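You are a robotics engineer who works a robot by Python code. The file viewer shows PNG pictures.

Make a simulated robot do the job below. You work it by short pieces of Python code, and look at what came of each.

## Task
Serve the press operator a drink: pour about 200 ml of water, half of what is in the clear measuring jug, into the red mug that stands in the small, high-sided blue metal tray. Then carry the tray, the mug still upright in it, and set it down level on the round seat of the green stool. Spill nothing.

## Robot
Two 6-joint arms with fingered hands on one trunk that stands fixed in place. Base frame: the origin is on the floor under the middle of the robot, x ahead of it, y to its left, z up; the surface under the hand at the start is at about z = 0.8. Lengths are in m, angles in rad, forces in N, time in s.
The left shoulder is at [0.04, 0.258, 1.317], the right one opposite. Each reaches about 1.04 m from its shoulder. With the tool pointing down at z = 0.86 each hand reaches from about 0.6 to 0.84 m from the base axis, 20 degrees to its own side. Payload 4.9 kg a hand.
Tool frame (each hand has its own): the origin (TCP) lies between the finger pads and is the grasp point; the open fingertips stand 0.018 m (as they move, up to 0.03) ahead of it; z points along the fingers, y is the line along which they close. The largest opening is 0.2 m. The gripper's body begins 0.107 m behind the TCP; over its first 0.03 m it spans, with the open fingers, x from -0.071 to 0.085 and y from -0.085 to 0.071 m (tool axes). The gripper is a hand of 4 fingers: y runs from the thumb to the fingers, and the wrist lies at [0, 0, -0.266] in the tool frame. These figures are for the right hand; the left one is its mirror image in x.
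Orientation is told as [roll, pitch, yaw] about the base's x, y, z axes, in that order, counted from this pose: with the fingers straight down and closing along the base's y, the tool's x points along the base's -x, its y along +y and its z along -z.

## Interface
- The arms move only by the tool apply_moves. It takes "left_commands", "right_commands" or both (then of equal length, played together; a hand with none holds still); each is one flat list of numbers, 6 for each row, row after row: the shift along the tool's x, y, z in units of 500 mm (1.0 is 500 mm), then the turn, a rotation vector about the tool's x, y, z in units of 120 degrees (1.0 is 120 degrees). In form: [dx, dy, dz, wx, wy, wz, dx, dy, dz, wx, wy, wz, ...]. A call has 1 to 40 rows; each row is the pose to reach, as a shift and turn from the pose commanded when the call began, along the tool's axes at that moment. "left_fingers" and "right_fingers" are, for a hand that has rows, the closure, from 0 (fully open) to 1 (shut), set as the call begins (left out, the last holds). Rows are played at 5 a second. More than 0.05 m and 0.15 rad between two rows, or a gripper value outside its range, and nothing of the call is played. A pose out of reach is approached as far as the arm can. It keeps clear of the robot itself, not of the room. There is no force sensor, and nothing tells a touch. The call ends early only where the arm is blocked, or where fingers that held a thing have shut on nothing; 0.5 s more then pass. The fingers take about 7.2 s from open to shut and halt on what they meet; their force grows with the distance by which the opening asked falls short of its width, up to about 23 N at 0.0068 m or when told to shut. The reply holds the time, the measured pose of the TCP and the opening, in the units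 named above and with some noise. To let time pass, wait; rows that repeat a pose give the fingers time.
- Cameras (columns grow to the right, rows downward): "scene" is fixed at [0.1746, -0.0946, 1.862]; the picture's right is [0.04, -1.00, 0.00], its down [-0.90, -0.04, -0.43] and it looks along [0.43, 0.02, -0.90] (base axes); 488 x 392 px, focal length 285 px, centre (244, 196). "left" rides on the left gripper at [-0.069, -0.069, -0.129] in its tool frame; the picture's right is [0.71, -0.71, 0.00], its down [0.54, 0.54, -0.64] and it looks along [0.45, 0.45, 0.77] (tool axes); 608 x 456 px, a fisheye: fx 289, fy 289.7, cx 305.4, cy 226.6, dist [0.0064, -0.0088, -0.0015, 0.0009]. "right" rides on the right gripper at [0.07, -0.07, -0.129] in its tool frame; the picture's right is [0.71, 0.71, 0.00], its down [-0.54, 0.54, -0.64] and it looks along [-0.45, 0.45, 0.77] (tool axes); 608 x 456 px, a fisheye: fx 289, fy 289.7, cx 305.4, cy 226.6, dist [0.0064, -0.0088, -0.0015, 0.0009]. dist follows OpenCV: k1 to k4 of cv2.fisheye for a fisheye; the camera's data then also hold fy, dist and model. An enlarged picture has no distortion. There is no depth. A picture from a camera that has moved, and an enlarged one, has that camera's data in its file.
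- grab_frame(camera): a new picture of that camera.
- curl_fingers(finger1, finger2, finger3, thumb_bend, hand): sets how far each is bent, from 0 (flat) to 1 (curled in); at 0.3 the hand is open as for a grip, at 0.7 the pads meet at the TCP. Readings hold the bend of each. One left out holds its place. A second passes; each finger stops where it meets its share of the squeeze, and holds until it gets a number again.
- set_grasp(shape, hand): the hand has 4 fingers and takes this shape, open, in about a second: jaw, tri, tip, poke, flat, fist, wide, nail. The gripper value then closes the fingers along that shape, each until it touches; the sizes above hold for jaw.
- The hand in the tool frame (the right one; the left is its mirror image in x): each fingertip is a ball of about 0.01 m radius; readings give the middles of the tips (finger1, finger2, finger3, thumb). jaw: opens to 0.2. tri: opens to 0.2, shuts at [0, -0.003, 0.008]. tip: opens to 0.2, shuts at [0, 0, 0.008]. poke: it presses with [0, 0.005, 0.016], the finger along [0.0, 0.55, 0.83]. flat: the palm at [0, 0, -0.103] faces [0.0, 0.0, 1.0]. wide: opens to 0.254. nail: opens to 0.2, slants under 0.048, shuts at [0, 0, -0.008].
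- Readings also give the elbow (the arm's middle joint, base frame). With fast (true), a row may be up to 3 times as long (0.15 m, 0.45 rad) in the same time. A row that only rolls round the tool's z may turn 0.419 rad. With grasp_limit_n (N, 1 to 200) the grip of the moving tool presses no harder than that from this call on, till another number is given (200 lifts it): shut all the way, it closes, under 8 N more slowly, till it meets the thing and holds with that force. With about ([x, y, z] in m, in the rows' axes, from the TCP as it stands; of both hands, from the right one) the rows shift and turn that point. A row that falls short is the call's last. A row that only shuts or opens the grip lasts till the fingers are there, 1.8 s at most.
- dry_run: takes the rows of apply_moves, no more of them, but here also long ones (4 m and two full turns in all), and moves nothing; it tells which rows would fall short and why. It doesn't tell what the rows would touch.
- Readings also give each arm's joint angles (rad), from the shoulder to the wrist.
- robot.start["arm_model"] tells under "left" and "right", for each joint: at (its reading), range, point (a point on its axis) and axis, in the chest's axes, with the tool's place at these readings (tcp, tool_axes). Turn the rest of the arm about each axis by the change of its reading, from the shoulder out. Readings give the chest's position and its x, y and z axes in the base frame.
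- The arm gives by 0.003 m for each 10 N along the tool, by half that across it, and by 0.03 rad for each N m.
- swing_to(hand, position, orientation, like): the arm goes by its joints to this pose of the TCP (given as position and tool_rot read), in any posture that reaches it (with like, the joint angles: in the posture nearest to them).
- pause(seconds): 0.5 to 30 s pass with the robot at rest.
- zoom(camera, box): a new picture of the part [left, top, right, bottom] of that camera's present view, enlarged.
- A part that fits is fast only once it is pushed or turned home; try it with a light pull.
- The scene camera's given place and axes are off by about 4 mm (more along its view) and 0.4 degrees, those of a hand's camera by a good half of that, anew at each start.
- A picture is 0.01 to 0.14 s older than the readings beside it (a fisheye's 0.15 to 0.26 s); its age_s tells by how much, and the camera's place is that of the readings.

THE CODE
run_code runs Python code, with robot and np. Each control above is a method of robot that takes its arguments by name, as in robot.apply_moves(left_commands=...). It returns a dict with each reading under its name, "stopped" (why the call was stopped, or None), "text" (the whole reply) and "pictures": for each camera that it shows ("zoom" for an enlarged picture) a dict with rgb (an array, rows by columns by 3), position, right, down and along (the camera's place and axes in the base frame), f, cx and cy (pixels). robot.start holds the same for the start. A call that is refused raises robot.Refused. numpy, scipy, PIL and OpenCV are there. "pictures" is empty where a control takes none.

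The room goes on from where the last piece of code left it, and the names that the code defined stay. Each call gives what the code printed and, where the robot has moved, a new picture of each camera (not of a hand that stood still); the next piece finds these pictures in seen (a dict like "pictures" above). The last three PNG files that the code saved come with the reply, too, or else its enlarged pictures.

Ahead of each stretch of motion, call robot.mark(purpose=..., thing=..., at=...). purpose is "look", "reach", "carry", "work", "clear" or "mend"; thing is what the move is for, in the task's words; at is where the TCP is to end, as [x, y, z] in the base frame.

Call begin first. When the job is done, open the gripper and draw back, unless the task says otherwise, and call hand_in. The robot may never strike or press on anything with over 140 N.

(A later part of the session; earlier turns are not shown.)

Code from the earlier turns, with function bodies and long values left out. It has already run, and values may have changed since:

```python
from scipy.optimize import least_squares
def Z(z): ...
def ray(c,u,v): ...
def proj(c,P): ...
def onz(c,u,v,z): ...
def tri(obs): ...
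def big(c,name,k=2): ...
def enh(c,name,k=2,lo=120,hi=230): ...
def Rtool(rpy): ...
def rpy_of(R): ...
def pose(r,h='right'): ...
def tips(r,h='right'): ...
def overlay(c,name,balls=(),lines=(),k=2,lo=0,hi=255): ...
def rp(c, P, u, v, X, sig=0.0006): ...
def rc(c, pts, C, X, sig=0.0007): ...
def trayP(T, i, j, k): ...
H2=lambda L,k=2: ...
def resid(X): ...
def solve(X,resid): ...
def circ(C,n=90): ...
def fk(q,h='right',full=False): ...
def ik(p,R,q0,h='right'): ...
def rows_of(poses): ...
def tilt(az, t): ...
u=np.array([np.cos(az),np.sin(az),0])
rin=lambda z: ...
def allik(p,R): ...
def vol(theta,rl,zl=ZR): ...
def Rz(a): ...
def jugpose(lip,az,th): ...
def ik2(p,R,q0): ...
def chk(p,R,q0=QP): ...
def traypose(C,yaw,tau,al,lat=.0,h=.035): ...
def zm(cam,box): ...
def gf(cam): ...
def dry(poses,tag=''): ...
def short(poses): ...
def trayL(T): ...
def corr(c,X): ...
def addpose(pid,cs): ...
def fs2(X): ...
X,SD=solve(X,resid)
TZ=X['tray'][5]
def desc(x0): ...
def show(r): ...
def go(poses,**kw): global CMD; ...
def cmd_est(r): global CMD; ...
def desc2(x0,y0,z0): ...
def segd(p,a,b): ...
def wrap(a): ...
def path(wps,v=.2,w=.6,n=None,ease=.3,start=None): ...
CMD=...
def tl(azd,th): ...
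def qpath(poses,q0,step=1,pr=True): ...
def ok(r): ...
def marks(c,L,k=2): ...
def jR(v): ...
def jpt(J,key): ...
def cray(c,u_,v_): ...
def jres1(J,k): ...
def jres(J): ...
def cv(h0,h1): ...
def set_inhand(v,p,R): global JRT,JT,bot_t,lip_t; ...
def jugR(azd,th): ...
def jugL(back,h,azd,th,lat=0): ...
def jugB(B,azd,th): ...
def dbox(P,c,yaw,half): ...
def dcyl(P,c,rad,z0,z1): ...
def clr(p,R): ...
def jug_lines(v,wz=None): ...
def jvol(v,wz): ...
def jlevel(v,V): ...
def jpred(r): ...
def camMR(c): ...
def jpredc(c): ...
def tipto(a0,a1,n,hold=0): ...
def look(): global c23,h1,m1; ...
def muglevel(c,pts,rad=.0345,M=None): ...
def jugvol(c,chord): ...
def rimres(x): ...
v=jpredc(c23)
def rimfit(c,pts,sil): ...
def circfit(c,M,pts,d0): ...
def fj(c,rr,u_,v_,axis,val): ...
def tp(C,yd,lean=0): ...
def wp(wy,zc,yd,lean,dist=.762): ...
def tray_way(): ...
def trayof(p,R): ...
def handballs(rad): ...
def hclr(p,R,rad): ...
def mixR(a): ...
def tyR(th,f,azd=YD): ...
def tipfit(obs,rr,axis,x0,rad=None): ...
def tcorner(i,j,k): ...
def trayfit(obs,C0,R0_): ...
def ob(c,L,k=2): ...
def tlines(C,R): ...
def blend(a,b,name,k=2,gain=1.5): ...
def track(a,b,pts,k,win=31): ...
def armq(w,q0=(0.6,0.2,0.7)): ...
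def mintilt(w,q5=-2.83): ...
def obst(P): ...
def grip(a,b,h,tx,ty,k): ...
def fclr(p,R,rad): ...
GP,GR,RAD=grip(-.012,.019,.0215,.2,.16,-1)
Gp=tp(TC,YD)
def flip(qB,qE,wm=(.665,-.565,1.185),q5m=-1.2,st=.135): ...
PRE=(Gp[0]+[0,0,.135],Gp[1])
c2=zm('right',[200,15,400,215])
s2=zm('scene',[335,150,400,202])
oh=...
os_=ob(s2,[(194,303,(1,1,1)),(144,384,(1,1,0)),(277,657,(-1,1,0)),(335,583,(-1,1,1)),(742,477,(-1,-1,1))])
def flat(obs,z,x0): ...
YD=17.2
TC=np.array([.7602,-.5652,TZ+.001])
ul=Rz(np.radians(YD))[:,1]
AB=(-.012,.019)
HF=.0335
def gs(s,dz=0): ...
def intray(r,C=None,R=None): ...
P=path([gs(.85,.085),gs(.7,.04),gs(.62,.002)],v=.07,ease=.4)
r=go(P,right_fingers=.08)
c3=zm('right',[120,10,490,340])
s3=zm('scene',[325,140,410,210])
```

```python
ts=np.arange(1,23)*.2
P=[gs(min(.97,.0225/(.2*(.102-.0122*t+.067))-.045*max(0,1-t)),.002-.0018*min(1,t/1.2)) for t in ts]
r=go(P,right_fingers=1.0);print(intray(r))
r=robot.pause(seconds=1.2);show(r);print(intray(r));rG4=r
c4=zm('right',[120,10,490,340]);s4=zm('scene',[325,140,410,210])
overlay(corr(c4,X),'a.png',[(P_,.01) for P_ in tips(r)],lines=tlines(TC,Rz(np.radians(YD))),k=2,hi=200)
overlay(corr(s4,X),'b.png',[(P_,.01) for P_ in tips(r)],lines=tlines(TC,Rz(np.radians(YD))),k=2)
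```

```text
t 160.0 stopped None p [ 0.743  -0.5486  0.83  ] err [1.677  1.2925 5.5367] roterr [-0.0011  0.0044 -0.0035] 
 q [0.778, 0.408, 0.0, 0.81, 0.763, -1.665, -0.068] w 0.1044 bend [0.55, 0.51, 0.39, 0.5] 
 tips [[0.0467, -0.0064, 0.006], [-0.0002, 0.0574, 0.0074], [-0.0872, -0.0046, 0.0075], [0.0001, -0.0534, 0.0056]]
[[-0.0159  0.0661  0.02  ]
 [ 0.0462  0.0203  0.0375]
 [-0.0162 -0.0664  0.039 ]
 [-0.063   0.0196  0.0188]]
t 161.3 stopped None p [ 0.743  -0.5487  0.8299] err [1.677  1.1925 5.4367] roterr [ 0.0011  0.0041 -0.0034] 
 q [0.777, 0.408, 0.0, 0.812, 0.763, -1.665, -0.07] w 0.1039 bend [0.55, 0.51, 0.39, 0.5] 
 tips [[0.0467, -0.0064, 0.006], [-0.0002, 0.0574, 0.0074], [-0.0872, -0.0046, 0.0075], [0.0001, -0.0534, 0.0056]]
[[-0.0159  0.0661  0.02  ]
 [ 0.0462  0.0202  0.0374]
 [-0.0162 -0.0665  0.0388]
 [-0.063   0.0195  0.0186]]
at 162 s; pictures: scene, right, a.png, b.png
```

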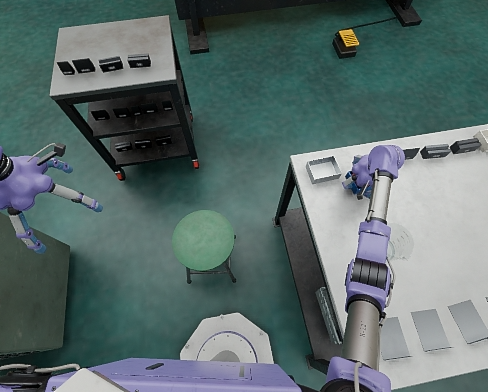

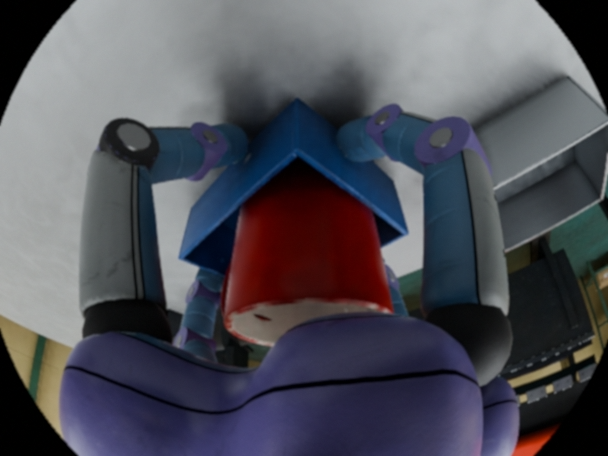

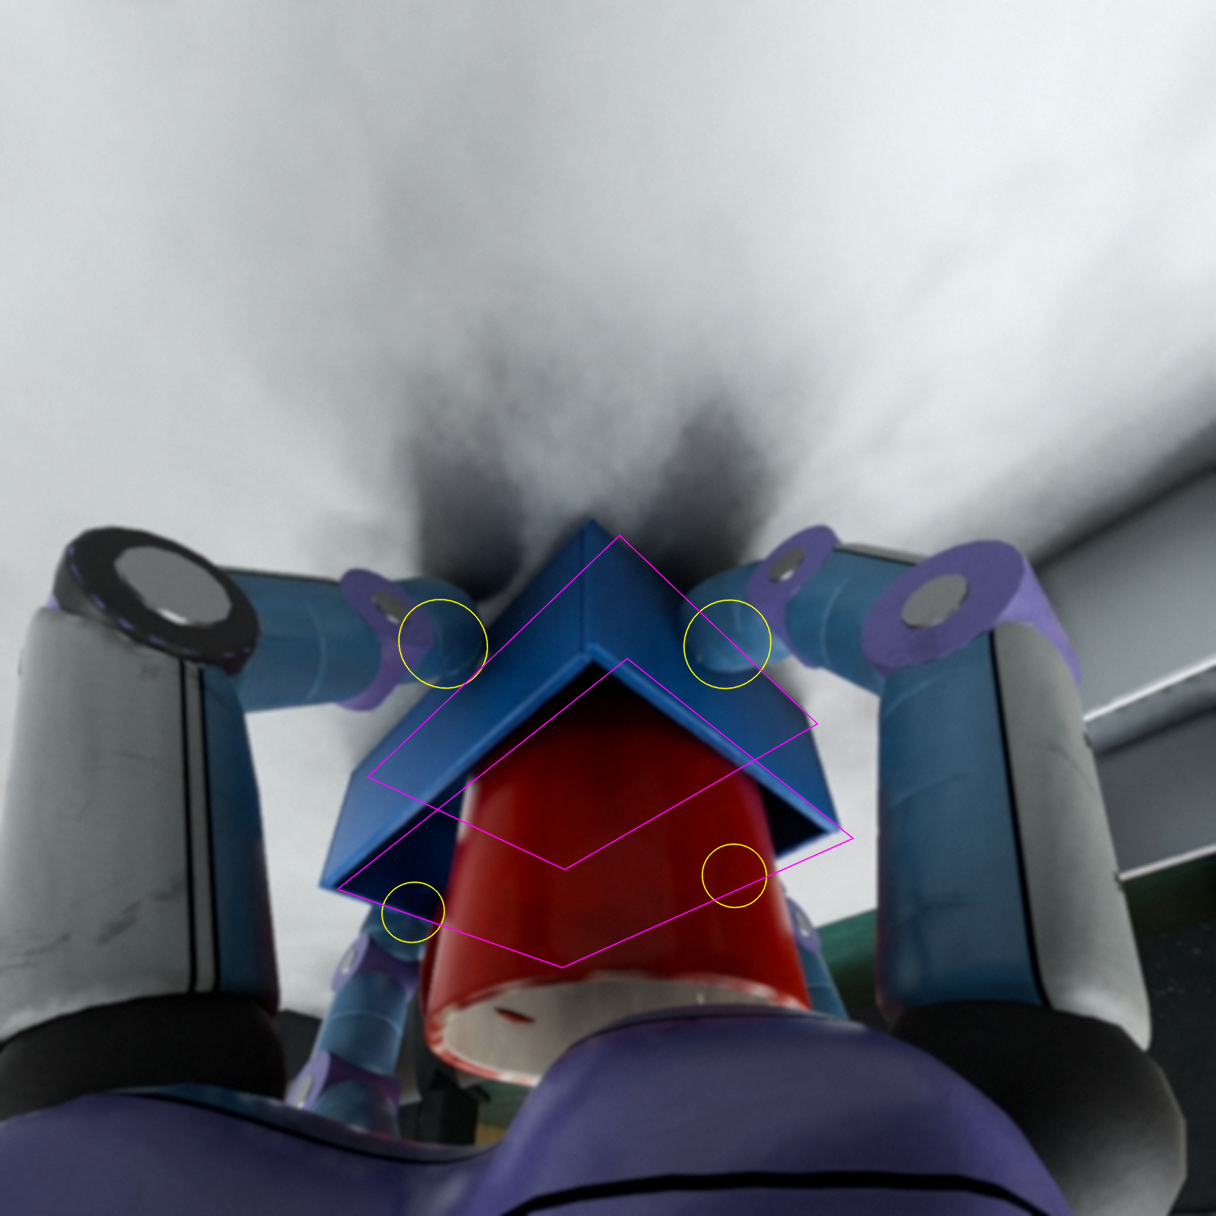

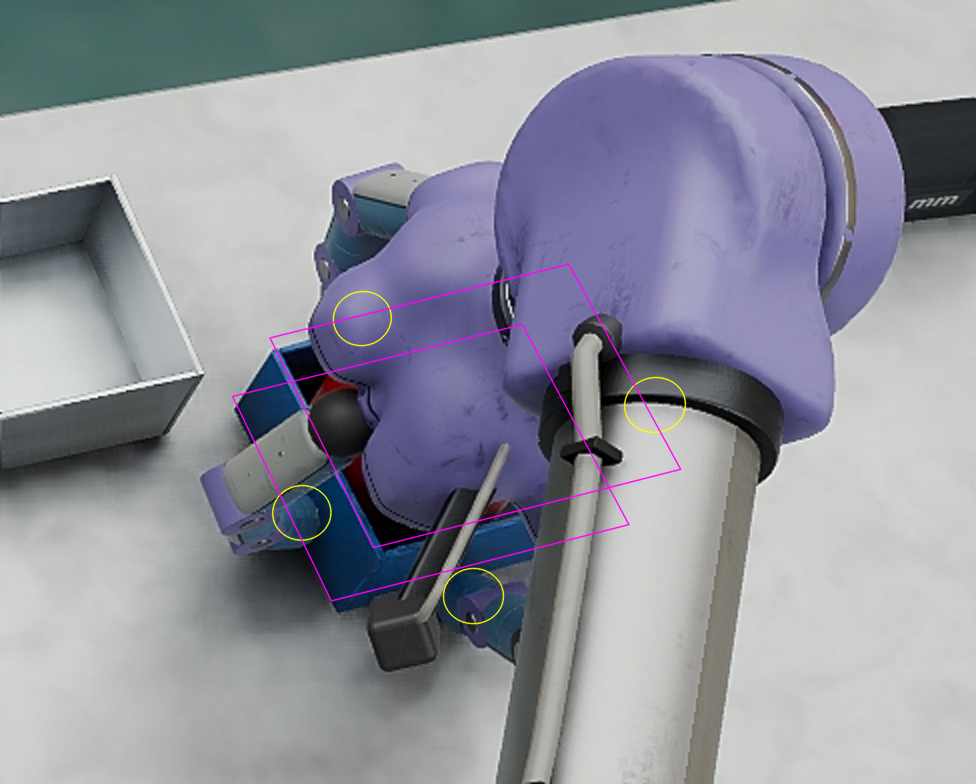

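```python
IJ=[(-1,1,0),(-1,1,1),(-1,-1,0),(-1,-1,1),(1,1,1),(1,1,0)];PT=[(592,518),(592,640),(352,774),(318,887),(843,830),(806,712)]
def rel(c,pts,rr):
    C,R=trayfit([(c,*p,k) for p,k in zip(pts,IJ)],pose(rr)[0]-[0,0,.03],pose(rr)[1]@GR.T)
    print(intray(rr,C,R).tolist());p,Rr=pose(rr);print(' hand in tray',R.T@(p-C),'z',R.T@Rr[:,2]);return C,R
C4,R4=rel(c4,np.array(PT)/2,r)
robot.mark(purpose='carry',thing='blue metal tray with the mug',at=[.55,0.0,.475])
pG=CMD[0].copy();RG=CMD[1].copy()
r=go([(pG+[0,0,dz],RG) for dz in(.001,.003,.0055,.008,.010,.011)])
c5=zm('right',[120,10,490,340]);s5=zm('scene',[325,140,410,210])
a_,PT5=track(c4,c5,PT,2,21);C5,R5=rel(c5,PT5,r)
overlay(corr(c5,X),'a.png',[(P_,.01) for P_ in tips(r)],lines=tlines(C5,R5),k=2,hi=200);blend(s4,s5,'b.png',2,1.1)
```

```text
tray [ 0.7542 -0.5674  0.7968] roll,pitch,yaw [-0.1183 -0.3063 18.5011] res 0.31
[[-0.008, 0.0666, 0.0194], [0.0532, 0.0192, 0.0363], [-0.0111, -0.066, 0.0379], [-0.0561, 0.0211, 0.0181]]
 hand in tray [-0.0045  0.0212  0.0332] z [ 0.1757 -0.1512 -0.9728]
t 163.9 stopped None p [ 0.7415 -0.5494  0.8352] err [ 0.177   0.4925 -0.2633] roterr [ 0.0006  0.0059 -0.0037] 
 q [0.77, 0.415, 0.0, 0.836, 0.785, -1.693, -0.056] w 0.1034 bend [0.55, 0.53, 0.39, 0.5] 
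 tips [[0.0486, -0.0098, 0.0069], [0.0028, 0.0534, 0.0056], [-0.0861, -0.0056, 0.0079], [0.001, -0.0537, 0.0064]]
tray [ 0.7511 -0.569   0.8003] roll,pitch,yaw [-0.454  -2.8895 20.6841] res 1.0
[[-0.0057, 0.0689, 0.0201], [0.0535, 0.0207, 0.0363], [-0.0108, -0.0644, 0.0391], [-0.0526, 0.0242, 0.0216]]
 hand in tray [-0.0003  0.0215  0.0351] z [ 0.1238 -0.1521 -0.9806]
at 164 s; pictures: scene, right, a.png, b.png
```

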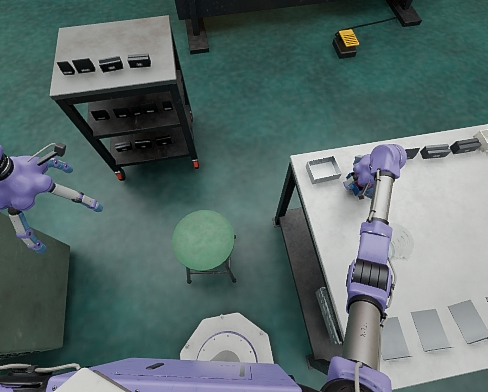

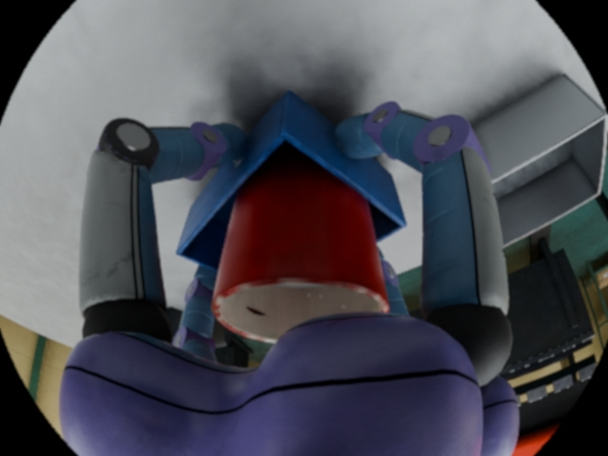

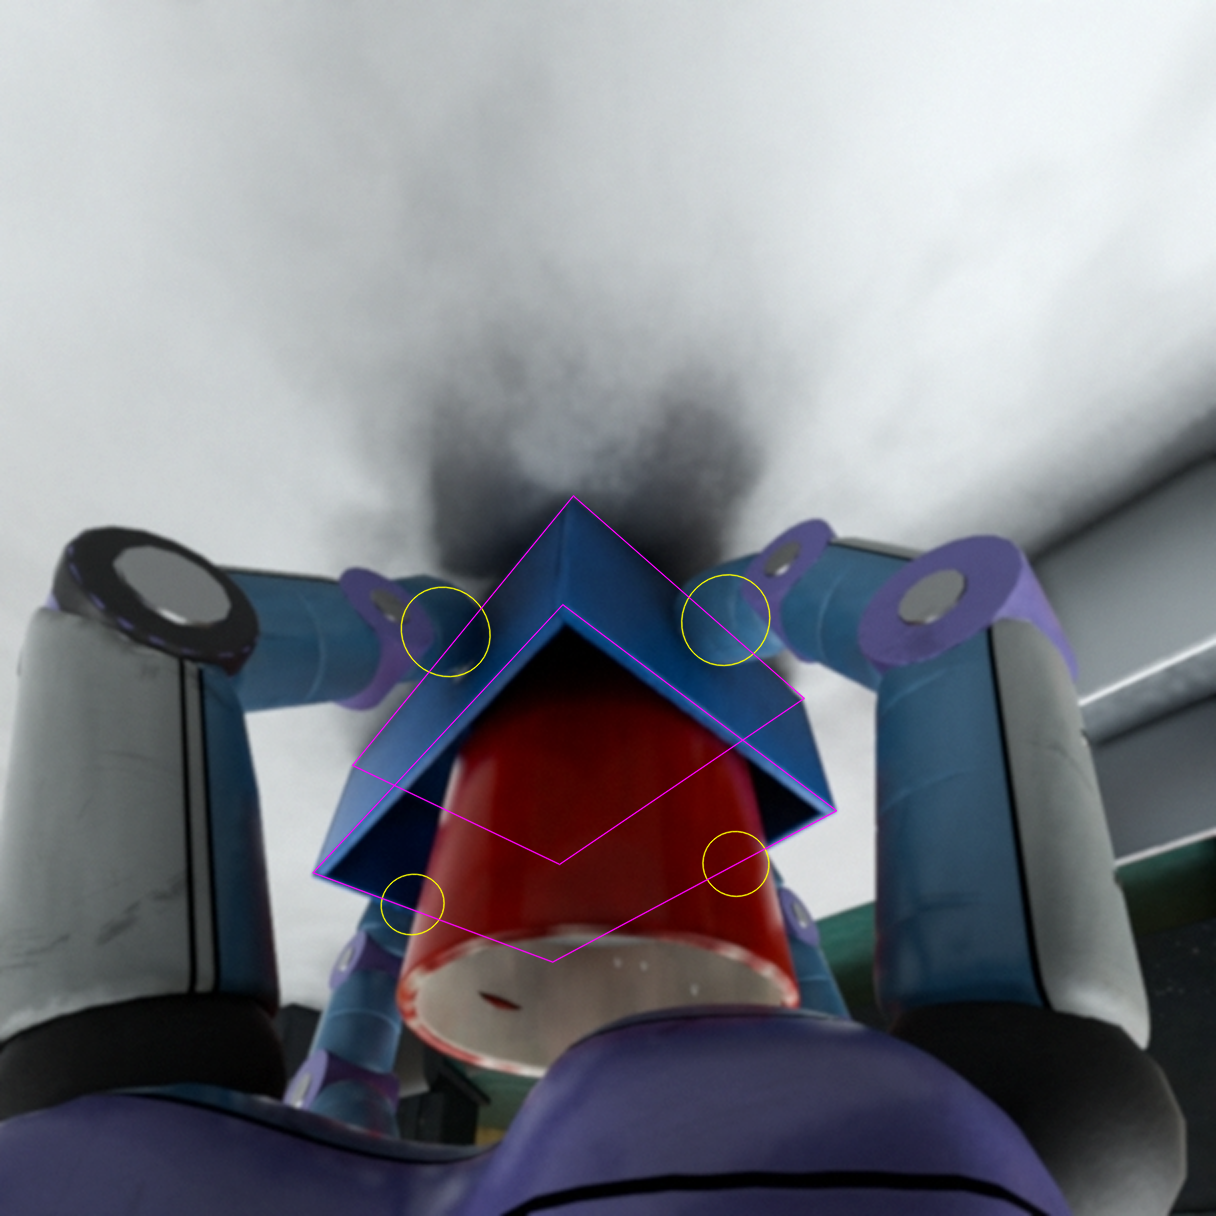

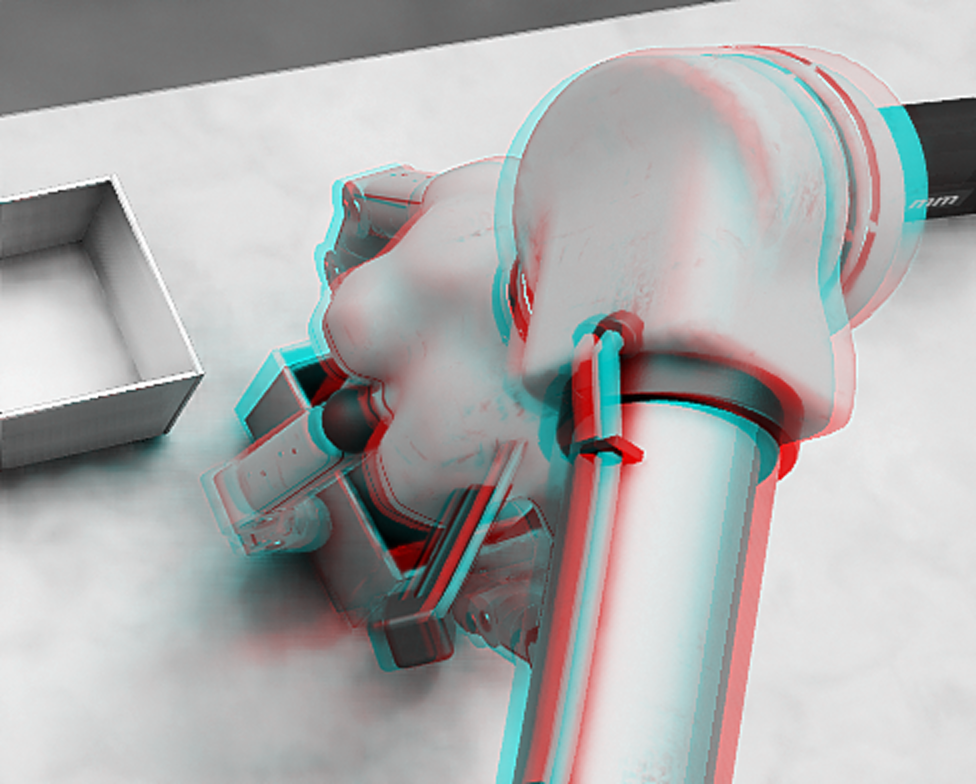

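```python
r=go([(pG+[0,0,dz],RG) for dz in(.012,.014,.0165,.018,.019)])
c6=zm('right',[120,10,490,340]);s6=zm('scene',[325,140,410,210])
a_,PT6=track(c5,c6,[tuple(2*x) for x in PT5],2,21);C6,R6=rel(c6,PT6,r)
overlay(corr(c6,X),'a.png',k=2,hi=170);blend(s5,s6,'b.png',2,1.1)
```

```text
t 165.4 stopped None p [ 0.7423 -0.5511  0.8431] err [ 0.977  -1.2075 -0.3633] roterr [ 0.0021  0.0043 -0.0024] 
 q [0.773, 0.419, 0.0, 0.852, 0.796, -1.714, -0.045] w 0.1033 bend [0.55, 0.54, 0.4, 0.5] 
 tips [[0.0478, -0.0075, 0.0068], [0.0022, 0.0505, 0.0067], [-0.0854, -0.0048, 0.0086], [-0.0002, -0.0567, 0.0064]]
tray [ 0.7499 -0.5701  0.8037] roll,pitch,yaw [-1.0611 -5.3431 20.9976] res 3.64
[[-0.0003, 0.0664, 0.0257], [0.0543, 0.0182, 0.0373], [-0.0065, -0.0656, 0.0423], [-0.0525, 0.0218, 0.0281]]
 hand in tray [0.0034 0.0197 0.0396] z [ 0.0831 -0.1416 -0.9864]
at 165 s; pictures: scene, right, a.png, b.png
```

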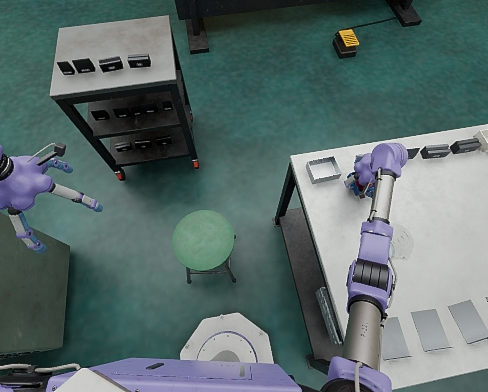

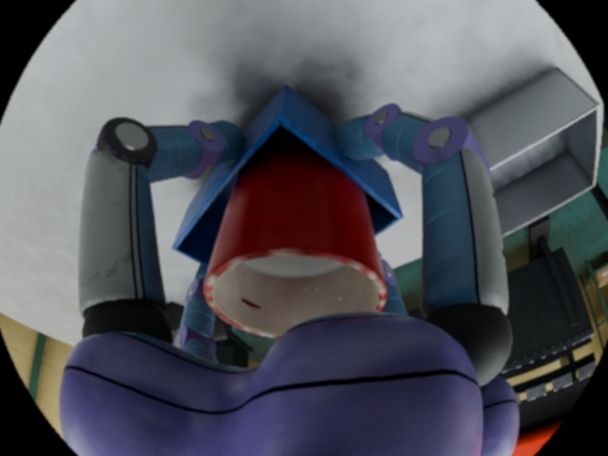

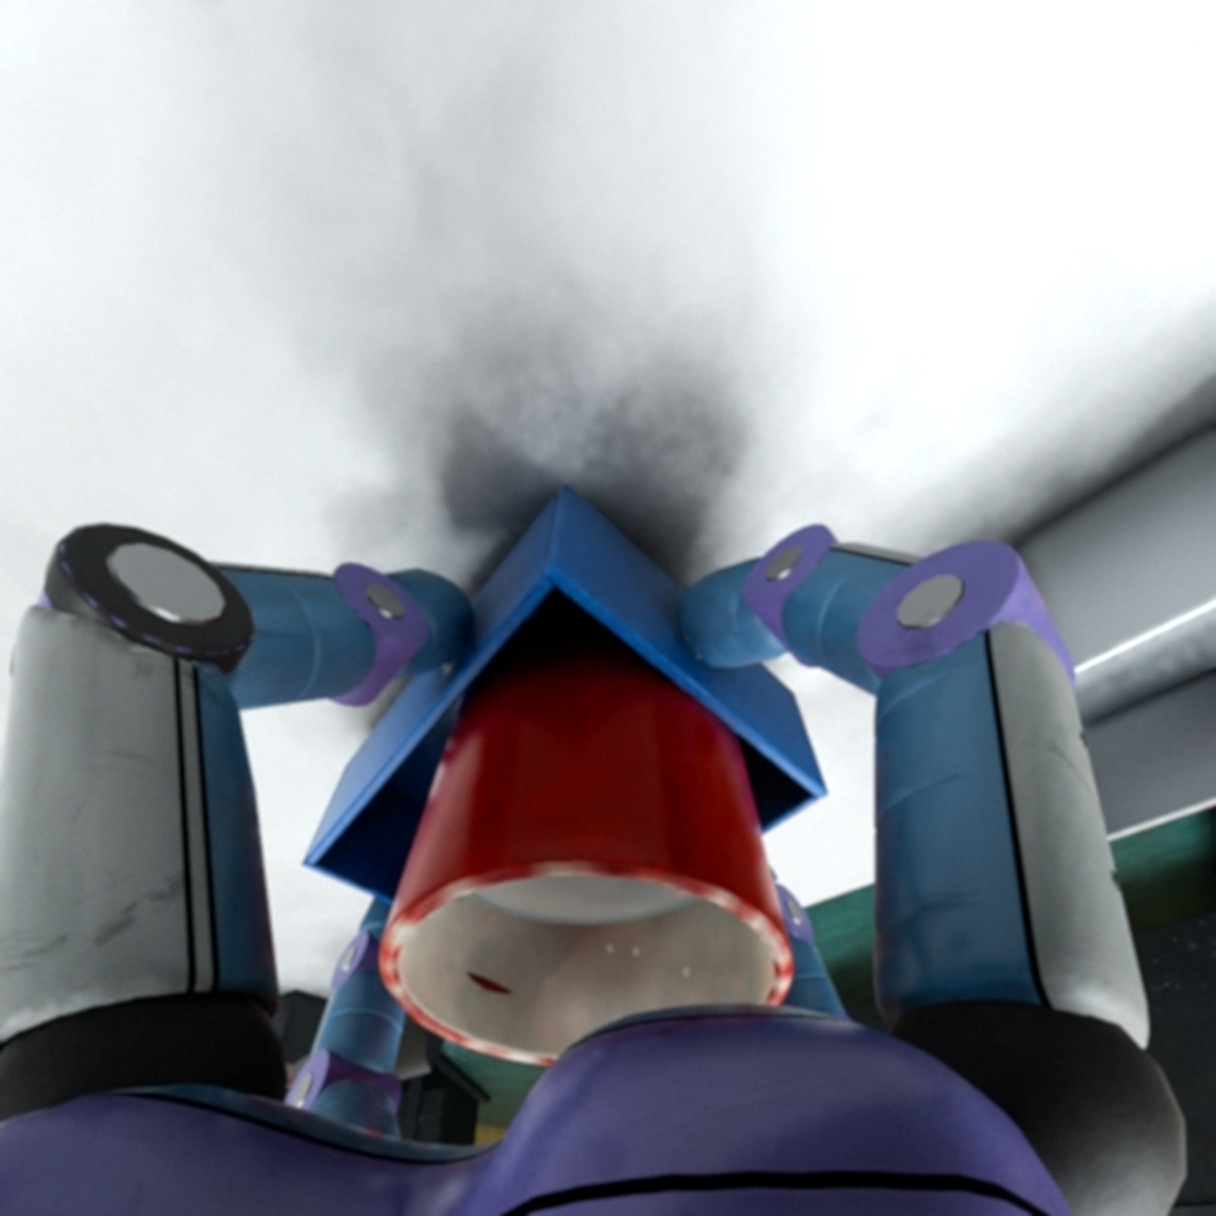

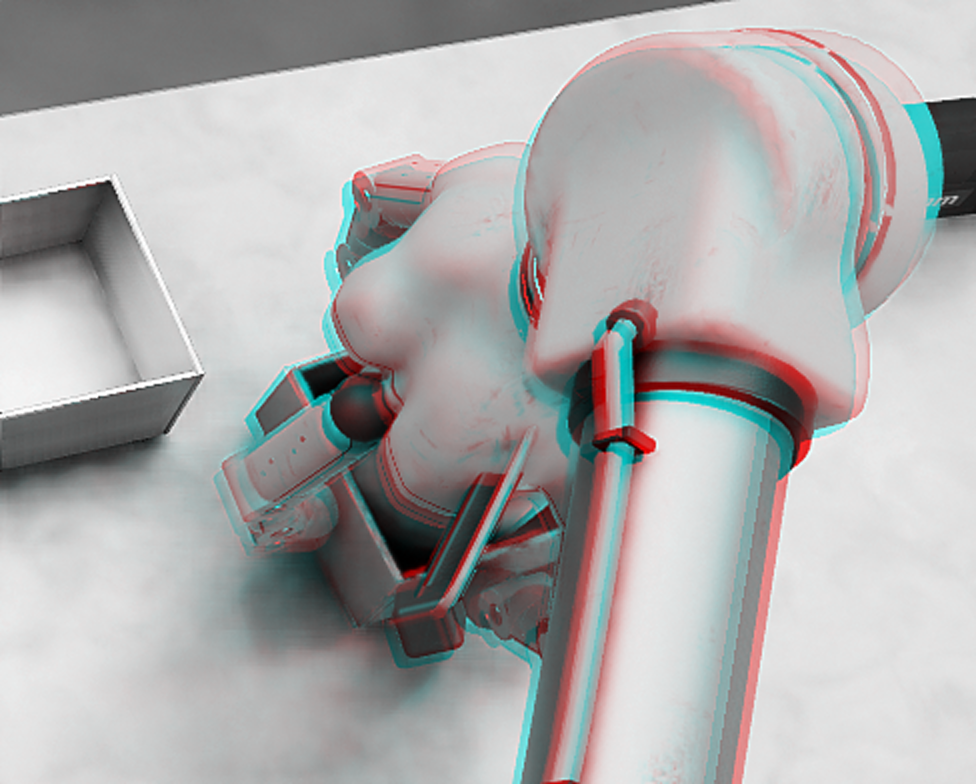

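```python
PT6=np.array([(566,484),(551,572),(349,765),(303,862),(828,794),(792,691)])/2
C6,R6=rel(c6,PT6,r)
for C,R in((C4,R4),(C5,R5),(C6,R6)): print([round((C+R@tcorner(i,j,0))[2],4) for i,j in((-1,1),(-1,-1),(1,1),(1,-1))])
l6=gf('left');print(proj(corr(l6,X),C6))
s7=zm('scene',[338,160,383,196]);enh(s7,'b.png',2,0,230)
c7=zm('right',[215,55,375,195]);enh(c7,'a.png',2,0,150)
u,v=proj(corr(l6,X),C6)[0];l7=zm('left',[u-25,v-25,u+25,v+25]);enh(l7,'c.png',2,0,220)
```

```text
tray [ 0.7512 -0.5717  0.8056] roll,pitch,yaw [-3.4387 -5.5956 20.7931] res 0.48
[[-0.0012, 0.0673, 0.0268], [0.0536, 0.0188, 0.0362], [-0.0068, -0.0653, 0.0379], [-0.0532, 0.0224, 0.0276]]
 hand in tray [0.0027 0.0201 0.0387] z [ 0.0793 -0.0999 -0.9918]
[np.float64(0.7964), np.float64(0.7967), np.float64(0.7969), np.float64(0.7971)]
[np.float64(0.7976), np.float64(0.7985), np.float64(0.8021), np.float64(0.803)]
[np.float64(0.7976), np.float64(0.8048), np.float64(0.8063), np.float64(0.8135)]
[[ 514.6543 -198.4506]]
Traceback (most recent call last):
  File "code98", line 7, in <module>
    u,v=proj(corr(l6,X),C6)[0];l7=zm('left',[u-25,v-25,u+25,v+25]);enh(l7,'c.png',2,0,220)
                                  ~~^^^^^^^^^^^^^^^^^^^^^^^^^^^^^^
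  File "code15", line 9, in zm
    c=Z(robot.zoom(camera=cam,box=[float(b) for b in box]));c['cam']=cam;return c
        ~~~~~~~~~~^^^^^^^^^^^^^^^^^^^^^^^^^^^^^^^^^^^^^^^^
Refused: -223.450577192044 is not a number from 0 to 456
at 165 s; pictures: b.png, a.png
```

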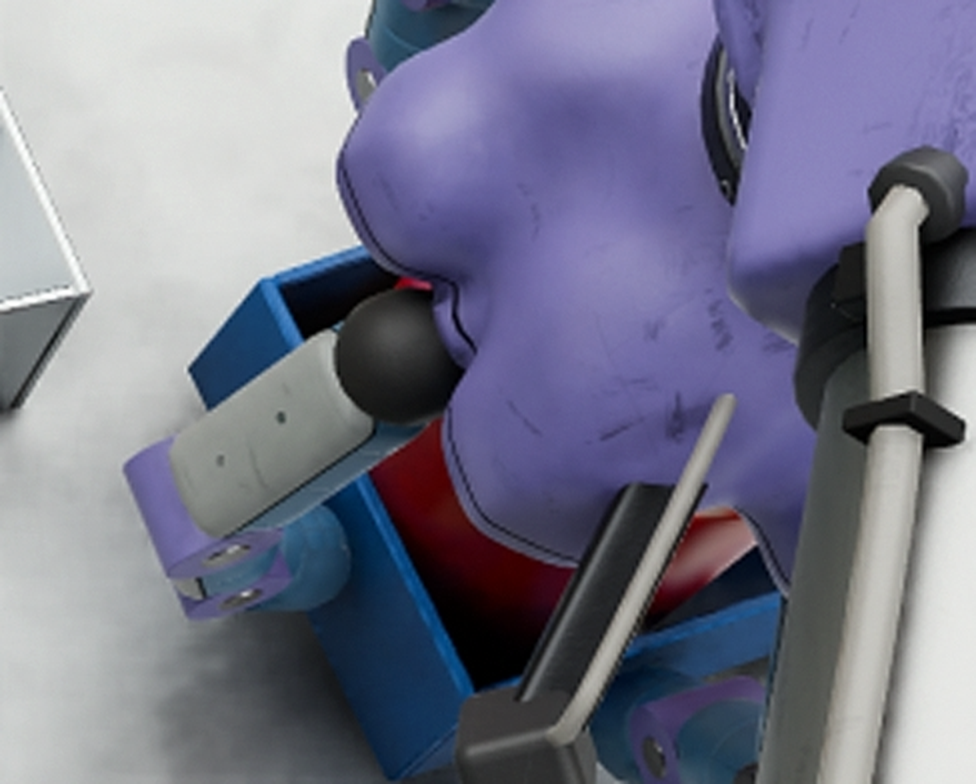

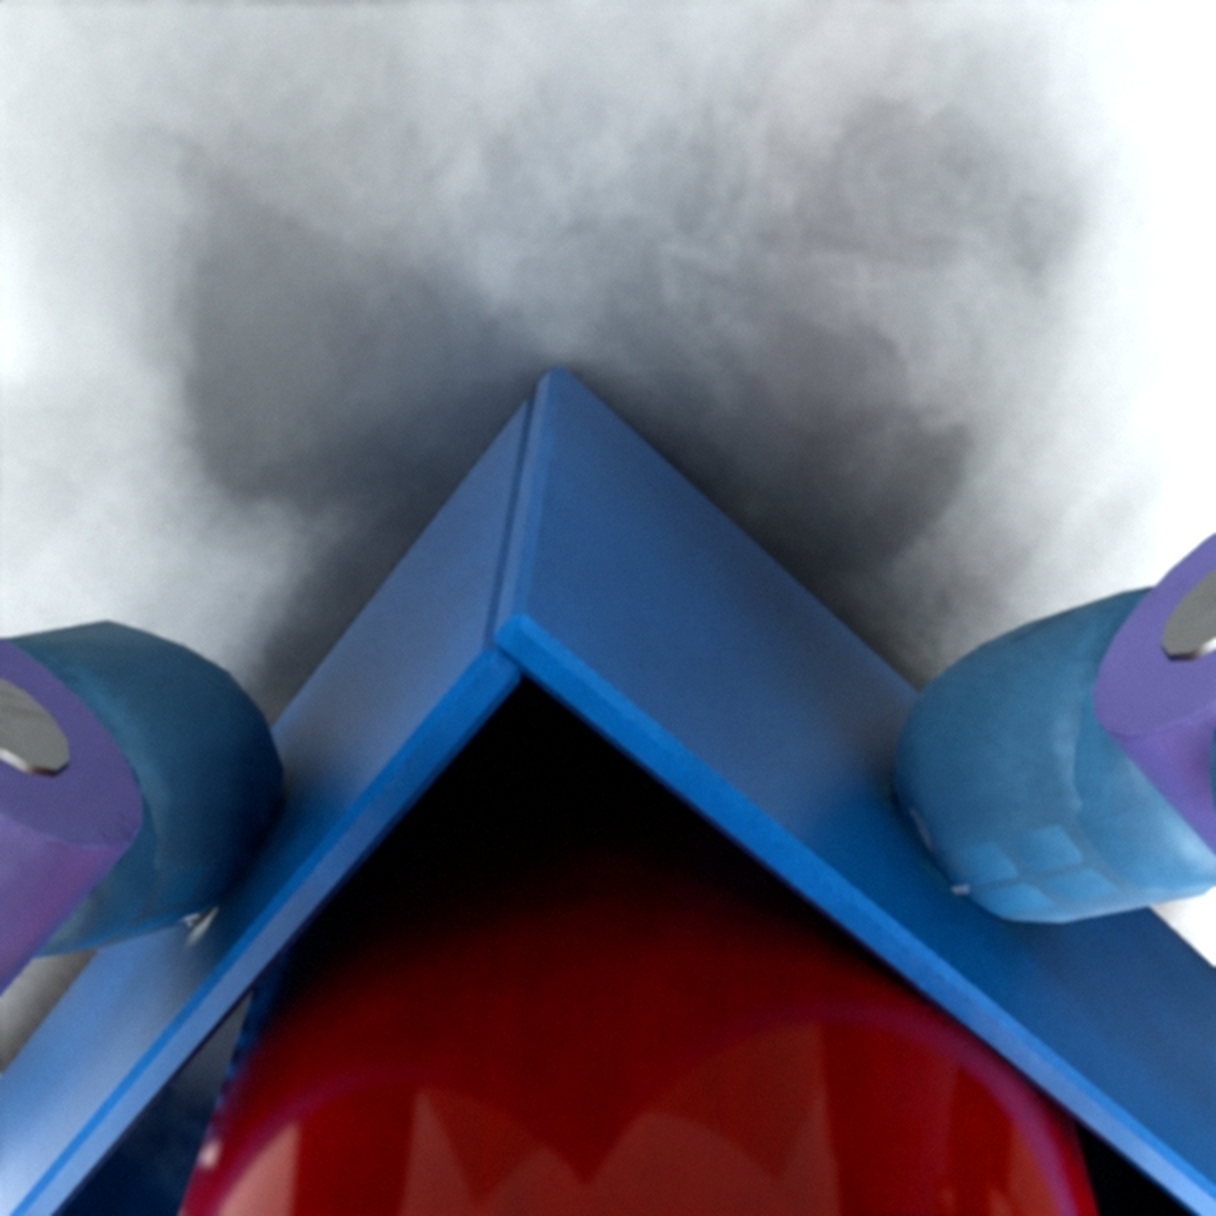

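```python
S=[('PRE',PRE,[0.833,0.456,0,1.028,0.958,-2.019,0.106],[.7458,-.5481,.9575]),
('PRE2',(PRE[0]+[-.003,-.003,-.006],PRE[1]),[0.82,0.463,0,1.037,0.965,-2.014,0.105],[.7429,-.5517,.9535]),
('down',gs(.62,.002),[0.888,0.403,0,0.642,0.761,-1.693,-0.106],[.7411,-.5497,.8311]),
('grip',(pG,RG),[0.7775,0.408,0,0.811,0.763,-1.665,-0.069],[.743,-.5487,.83]),
('l11',(pG+[0,0,.011],RG),[0.77,0.415,0,0.836,0.785,-1.693,-0.056],[.7415,-.5494,.8352]),
('l19',(pG+[0,0,.019],RG),[0.773,0.419,0,0.852,0.796,-1.714,-0.045],[.7423,-.5511,.8431])]
for n,po,q,p in S:
    qc,e=ik2(*po,q);print(n,np.round(qc,4),np.round((np.array(q)-qc)*1000,1),'fk-read',np.round((fk(q)[0]-p)*1000,1),'read-cmd',np.round((p-po[0])*1000,1))
print(robot.start.keys());print(robot.start['text'][:1500])
```

```text
PRE [ 0.8372  0.4568  0.      1.0265  0.9666 -2.028   0.108 ] [-4.2 -0.8  0.   1.5 -8.6  9.  -2. ] fk-read [-0.5 -1.2 -0.3] read-cmd [ 0.7  0.6 -1.7]
PRE2 [ 0.8234  0.4635  0.      1.0308  0.969  -2.016   0.1009] [-3.4 -0.5  0.   6.2 -4.   2.   4.1] fk-read [-0.7  0.  -0.1] read-cmd [0.8 0.  0.3]
down [ 0.8898  0.3995  0.      0.6395  0.7531 -1.6937 -0.102 ] [-1.8  3.5  0.   2.5  7.9  0.7 -4. ] fk-read [ 0.8 -1.4  0.4] read-cmd [-0.9  0.4  0. ]
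grip [ 0.7666  0.4121  0.      0.8137  0.7662 -1.6508 -0.081 ] [ 10.9  -4.1   0.   -2.7  -3.2 -14.2  12. ] fk-read [ 0.4  0.6 -0.6] read-cmd [1.7 1.2 5.5]
l11 [ 0.7659  0.4171  0.      0.8413  0.7843 -1.6861 -0.0617] [ 4.1 -2.1  0.  -5.3  0.7 -6.9  5.7] fk-read [-0.7  0.7  0.1] read-cmd [ 0.2  0.5 -0.3]
l19 [ 0.7662  0.4206  0.      0.8599  0.7972 -1.7112 -0.048 ] [ 6.8 -1.6  0.  -7.9 -1.2 -2.8  3. ] fk-read [-0.3  1.6  1.2] read-cmd [ 1.  -1.2 -0.4]
dict_keys(['stopped', 'text', 't', 'left_position', 'left_tool_rot', 'left_gripper_width', 'left_shape', 'left_bend', 'left_fingertips', 'left_joint angles', 'left_elbow', 'right_position', 'right_tool_rot', 'right_gripper_width', 'right_shape', 'right_bend', 'right_fingertips', 'right_joint angles', 'right_elbow', 'chest position', 'chest axes', 'pictures', 'arm_model'])
t: 0.0
left_position: [0.4451, 0.405, 1.1951]
left_tool_rot: [-0.001, -0.001, 0.002]
left_gripper_width: 0.1996
left_shape: jaw
left_bend: [0.3, 0.3, 0.3, 0.3]
left_fingertips: [[-0.1107, 0.0, 0.0078], [0.0003, 0.1094, 0.008], [0.1094, -0.0002, 0.0082], [-0.0005, -0.1098, 0.0083]]
left_joint angles: [-0.031, 2.386, 0.0, 2.061, -1.232, 1.41, -1.618]
left_elbow: [0.0809, 0.5148, 1.5892]
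right_position: [0.5071, -0.5756, 1.1941]
right_tool_rot: [0.001, 0.001, -0.512]
right_gripper_width: 0.1999
right_shape: jaw
right_bend: [0.3, 0.3, 0.3, 0.3]
right_fingertips: [[0.1087, -0.0003, 0.0077], [-0.0004, 0.1088, 0.0078], [-0.1086, 0.0002, 0.0085], [0.0005, -0.1107, 0.0088]]
right_joint angles: [-0.185, 2.19, 0.0, 1.609, -1.445, 1.63, 1.627]
right_elbow: [0.1122, -0.5637, 1.5242]
chest position: [-0.0004, -0.0005, 1.3169]
chest axes: [[1.0, 0.0, 0.0], [0.0, 1.0, 0.0], [0.0, 0.0, 1.0]]
at 165 s; pictures: none, as the robot has not moved
```

```python
r=go([(pG+[0,0,dz],RG) for dz in(.0197,.021,.0225,.0238,.0245)])
c8=zm('right',[120,10,490,340]);s8=zm('scene',[325,140,410,210])
a_,PT8=track(c6,c8,[tuple(2*x) for x in PT6],2,15);print(PT8*2);C8,R8=rel(c8,PT8,r)
print([round((C8+R8@tcorner(i,j,0))[2],4) for i,j in((-1,1),(-1,-1),(1,1),(1,-1))])
overlay(corr(c8,X),'a.png',k=2,hi=170);blend(s6,s8,'b.png',2,1.1)
```

```text
t 167.6 stopped None p [ 0.7403 -0.5496  0.8493] err [-1.023   0.2925  0.3367] roterr [ 0.0007  0.0019 -0.0021] 
 q [0.768, 0.421, 0.0, 0.874, 0.806, -1.735, -0.031] w 0.1031 bend [0.55, 0.55, 0.4, 0.5] 
 tips [[0.0481, -0.0093, 0.0071], [0.0023, 0.0486, 0.0059], [-0.0859, -0.0076, 0.0073], [-0.0002, -0.0567, 0.0064]]
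[[558.1495 475.276 ]
 [543.662  563.3578]
 [348.0247 758.8275]
 [298.1036 858.5424]
 [825.0317 789.7238]
 [789.131  687.2686]]
tray [ 0.7491 -0.5707  0.8107] roll,pitch,yaw [-3.1395 -5.9697 21.1888] res 0.71
[[-0.0019, 0.0683, 0.0269], [0.0524, 0.0194, 0.0375], [-0.0095, -0.0648, 0.0407], [-0.0525, 0.0233, 0.0288]]
 hand in tray [0.0035 0.0207 0.0397] z [ 0.0736 -0.1083 -0.9914]
[np.float64(0.8028), np.float64(0.8093), np.float64(0.8121), np.float64(0.8186)]
at 168 s; pictures: scene, right, a.png, b.png
```

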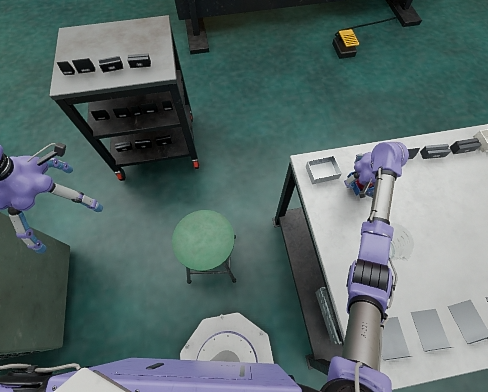

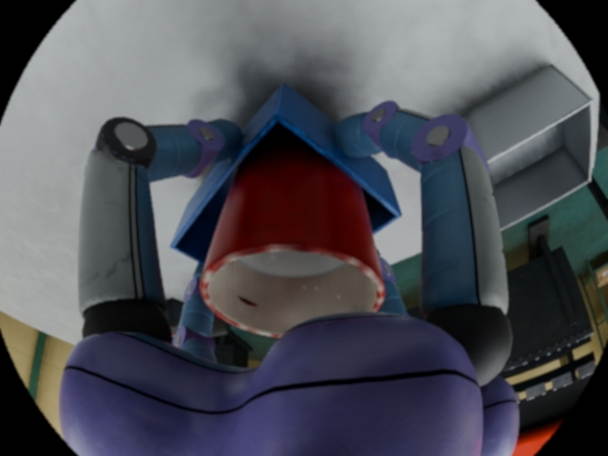

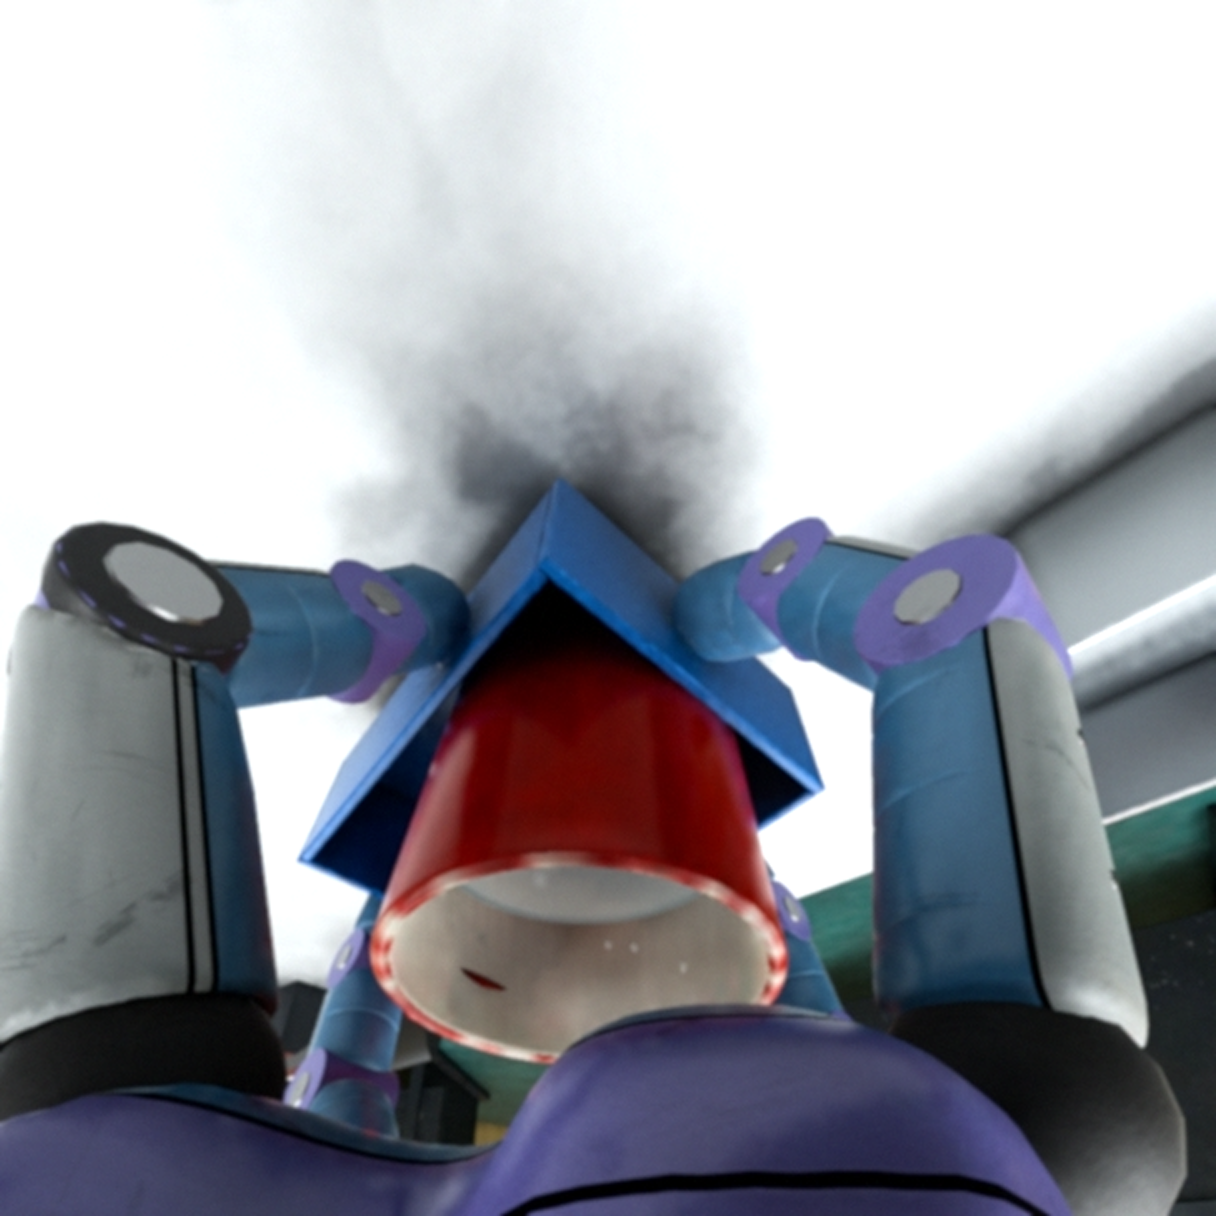

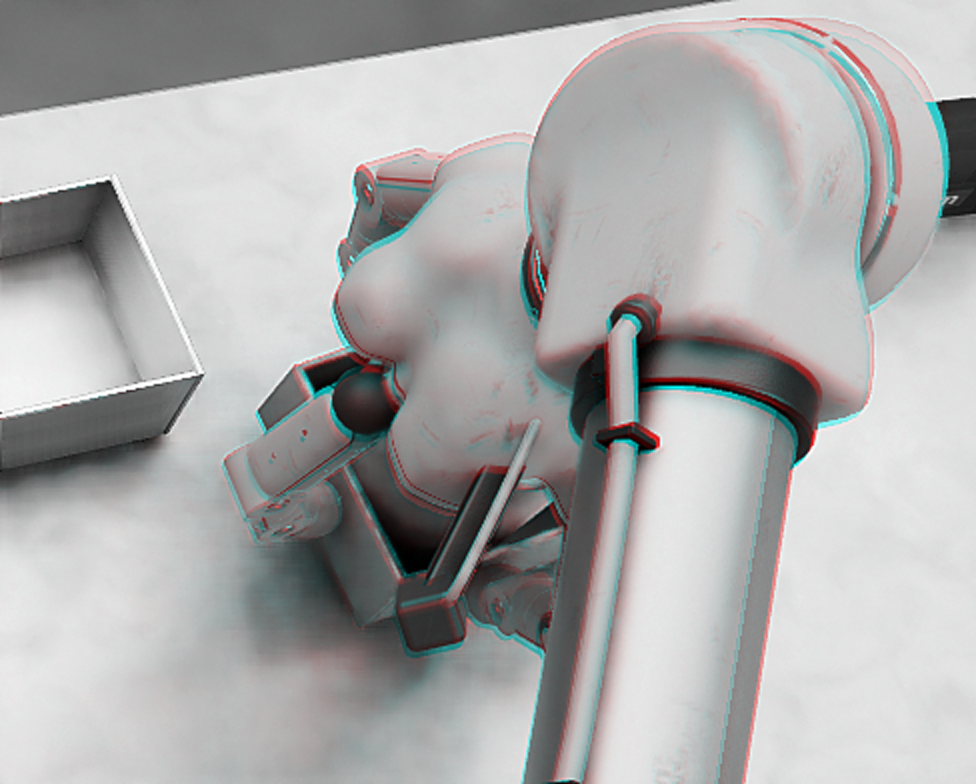

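```python
from scipy.optimize import linprog,brentq
# contacts in order near,left,far,right ; ith = index of the thumb ; weight 1
NRM=np.array([[1,0,0],[0,-1,0],[-1,0,0],[0,1,0.]])
def cap(Pc,th,ith,mu,N,sig,g,cb):
    ez=np.array([0,0,1.]);c=np.array([0,cb,.038]);cols=[];Aub=[];bub=[];bnd=[]
    for i in range(4):
        n=NRM[i]*np.cos(th[i])+ez*np.sin(th[i]);t=ez*np.cos(th[i])-NRM[i]*np.sin(th[i]);s=np.cross(ez,NRM[i])
        for d in(n,t,s): cols.append(np.r_[d,np.cross(Pc[i],d)])
        side=(i-ith)%2==1
        s0=sig*mu*N*(s@NRM[ith]) if side else 0
        bnd+=[(0,None) if i==ith else((N*.85,N*1.1) if side else(N,N)),(None,None),(s0-.1*mu*N,s0+.1*mu*N)]
        for a in np.linspace(0,2*np.pi,24,endpoint=False):
            row=np.zeros(13);row[3*i:3*i+3]=[-mu,np.cos(a),np.sin(a)];Aub.append(row);bub.append(0)
    cols.append(np.r_[g,np.cross(c,g)]);bnd.append((0,None))
    s=linprog(np.r_[np.zeros(12),-1],Aub,bub,np.array(cols).T,np.zeros(6),bnd);return s.x[-1] if s.success else 0
Pnow=np.array([[-.045,.023,.028],[-.002,.06,.027],[.045,.019,.037],[-.009,-.06,.04]]);gnow=np.array([-.104,.056,-.993])
HY=[]
for mu in(.3,.5,.8):
    for sig in(0,.3,.55):
        N=brentq(lambda N:cap(Pnow,[0]*4,0,mu,N,sig,gnow,.011)-1,.05,9);HY.append((mu,round(N,2),sig))
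print(HY)
def des(a,b,hn,hf,thd,ith,cb,lean):
    Pc=np.array([[-.045,b,hn],[a,.06,hn],[.045,b,hf],[a,-.06,hf]]);s=np.sin(np.radians(lean));g=np.array([-.79*s,.61*s,-np.sqrt(1-s*s)])
    return np.round([cap(Pc,np.radians([thd,thd,0,0]),ith,*h,g,cb) for h in HY],2)
for nm,par in[('first grip',(-.009,.021,.019,.037,0,0,.011)),('A thumb near',(-.018,.03,.015,.035,0,0,.011)),('A thumb far',(-.008,.025,.015,.035,0,2,.011)),('A thumb right',(-.014,.02,.015,.035,0,3,.011)),('A mug fwd, thumb far',(-.008,.003,.015,.035,0,2,-.011)),('A mug fwd, thumb end',(-.014,-.003,.015,.035,0,3,-.011)),
  ('flat',(-.008,.025,.025,.025,0,2,.011)),('B15 thumb near',(-.008,.012,0,.032,15,0,.011)),('B30 thumb near',(-.008,.012,0,.032,30,0,.011)),('B45 thumb near',(-.008,.012,0,.032,45,0,.011)),('B15 thumb far',(0,.012,0,.032,15,2,.011)),('B30 thumb far',(0,.012,0,.032,30,2,.011)),('B45 thumb far',(0,.012,0,.032,45,2,.011))]:
    print(nm.ljust(22),des(*par,0),des(*par,8))
```

```text
Traceback (most recent call last):
  File "code102", line 20, in <module>
    N=brentq(lambda N:cap(Pnow,[0]*4,0,mu,N,sig,gnow,.011)-1,.05,9);HY.append((mu,round(N,2),sig))
ValueError: f(a) and f(b) must have different signs
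at 168 s; pictures: none, as the robot has not moved
```

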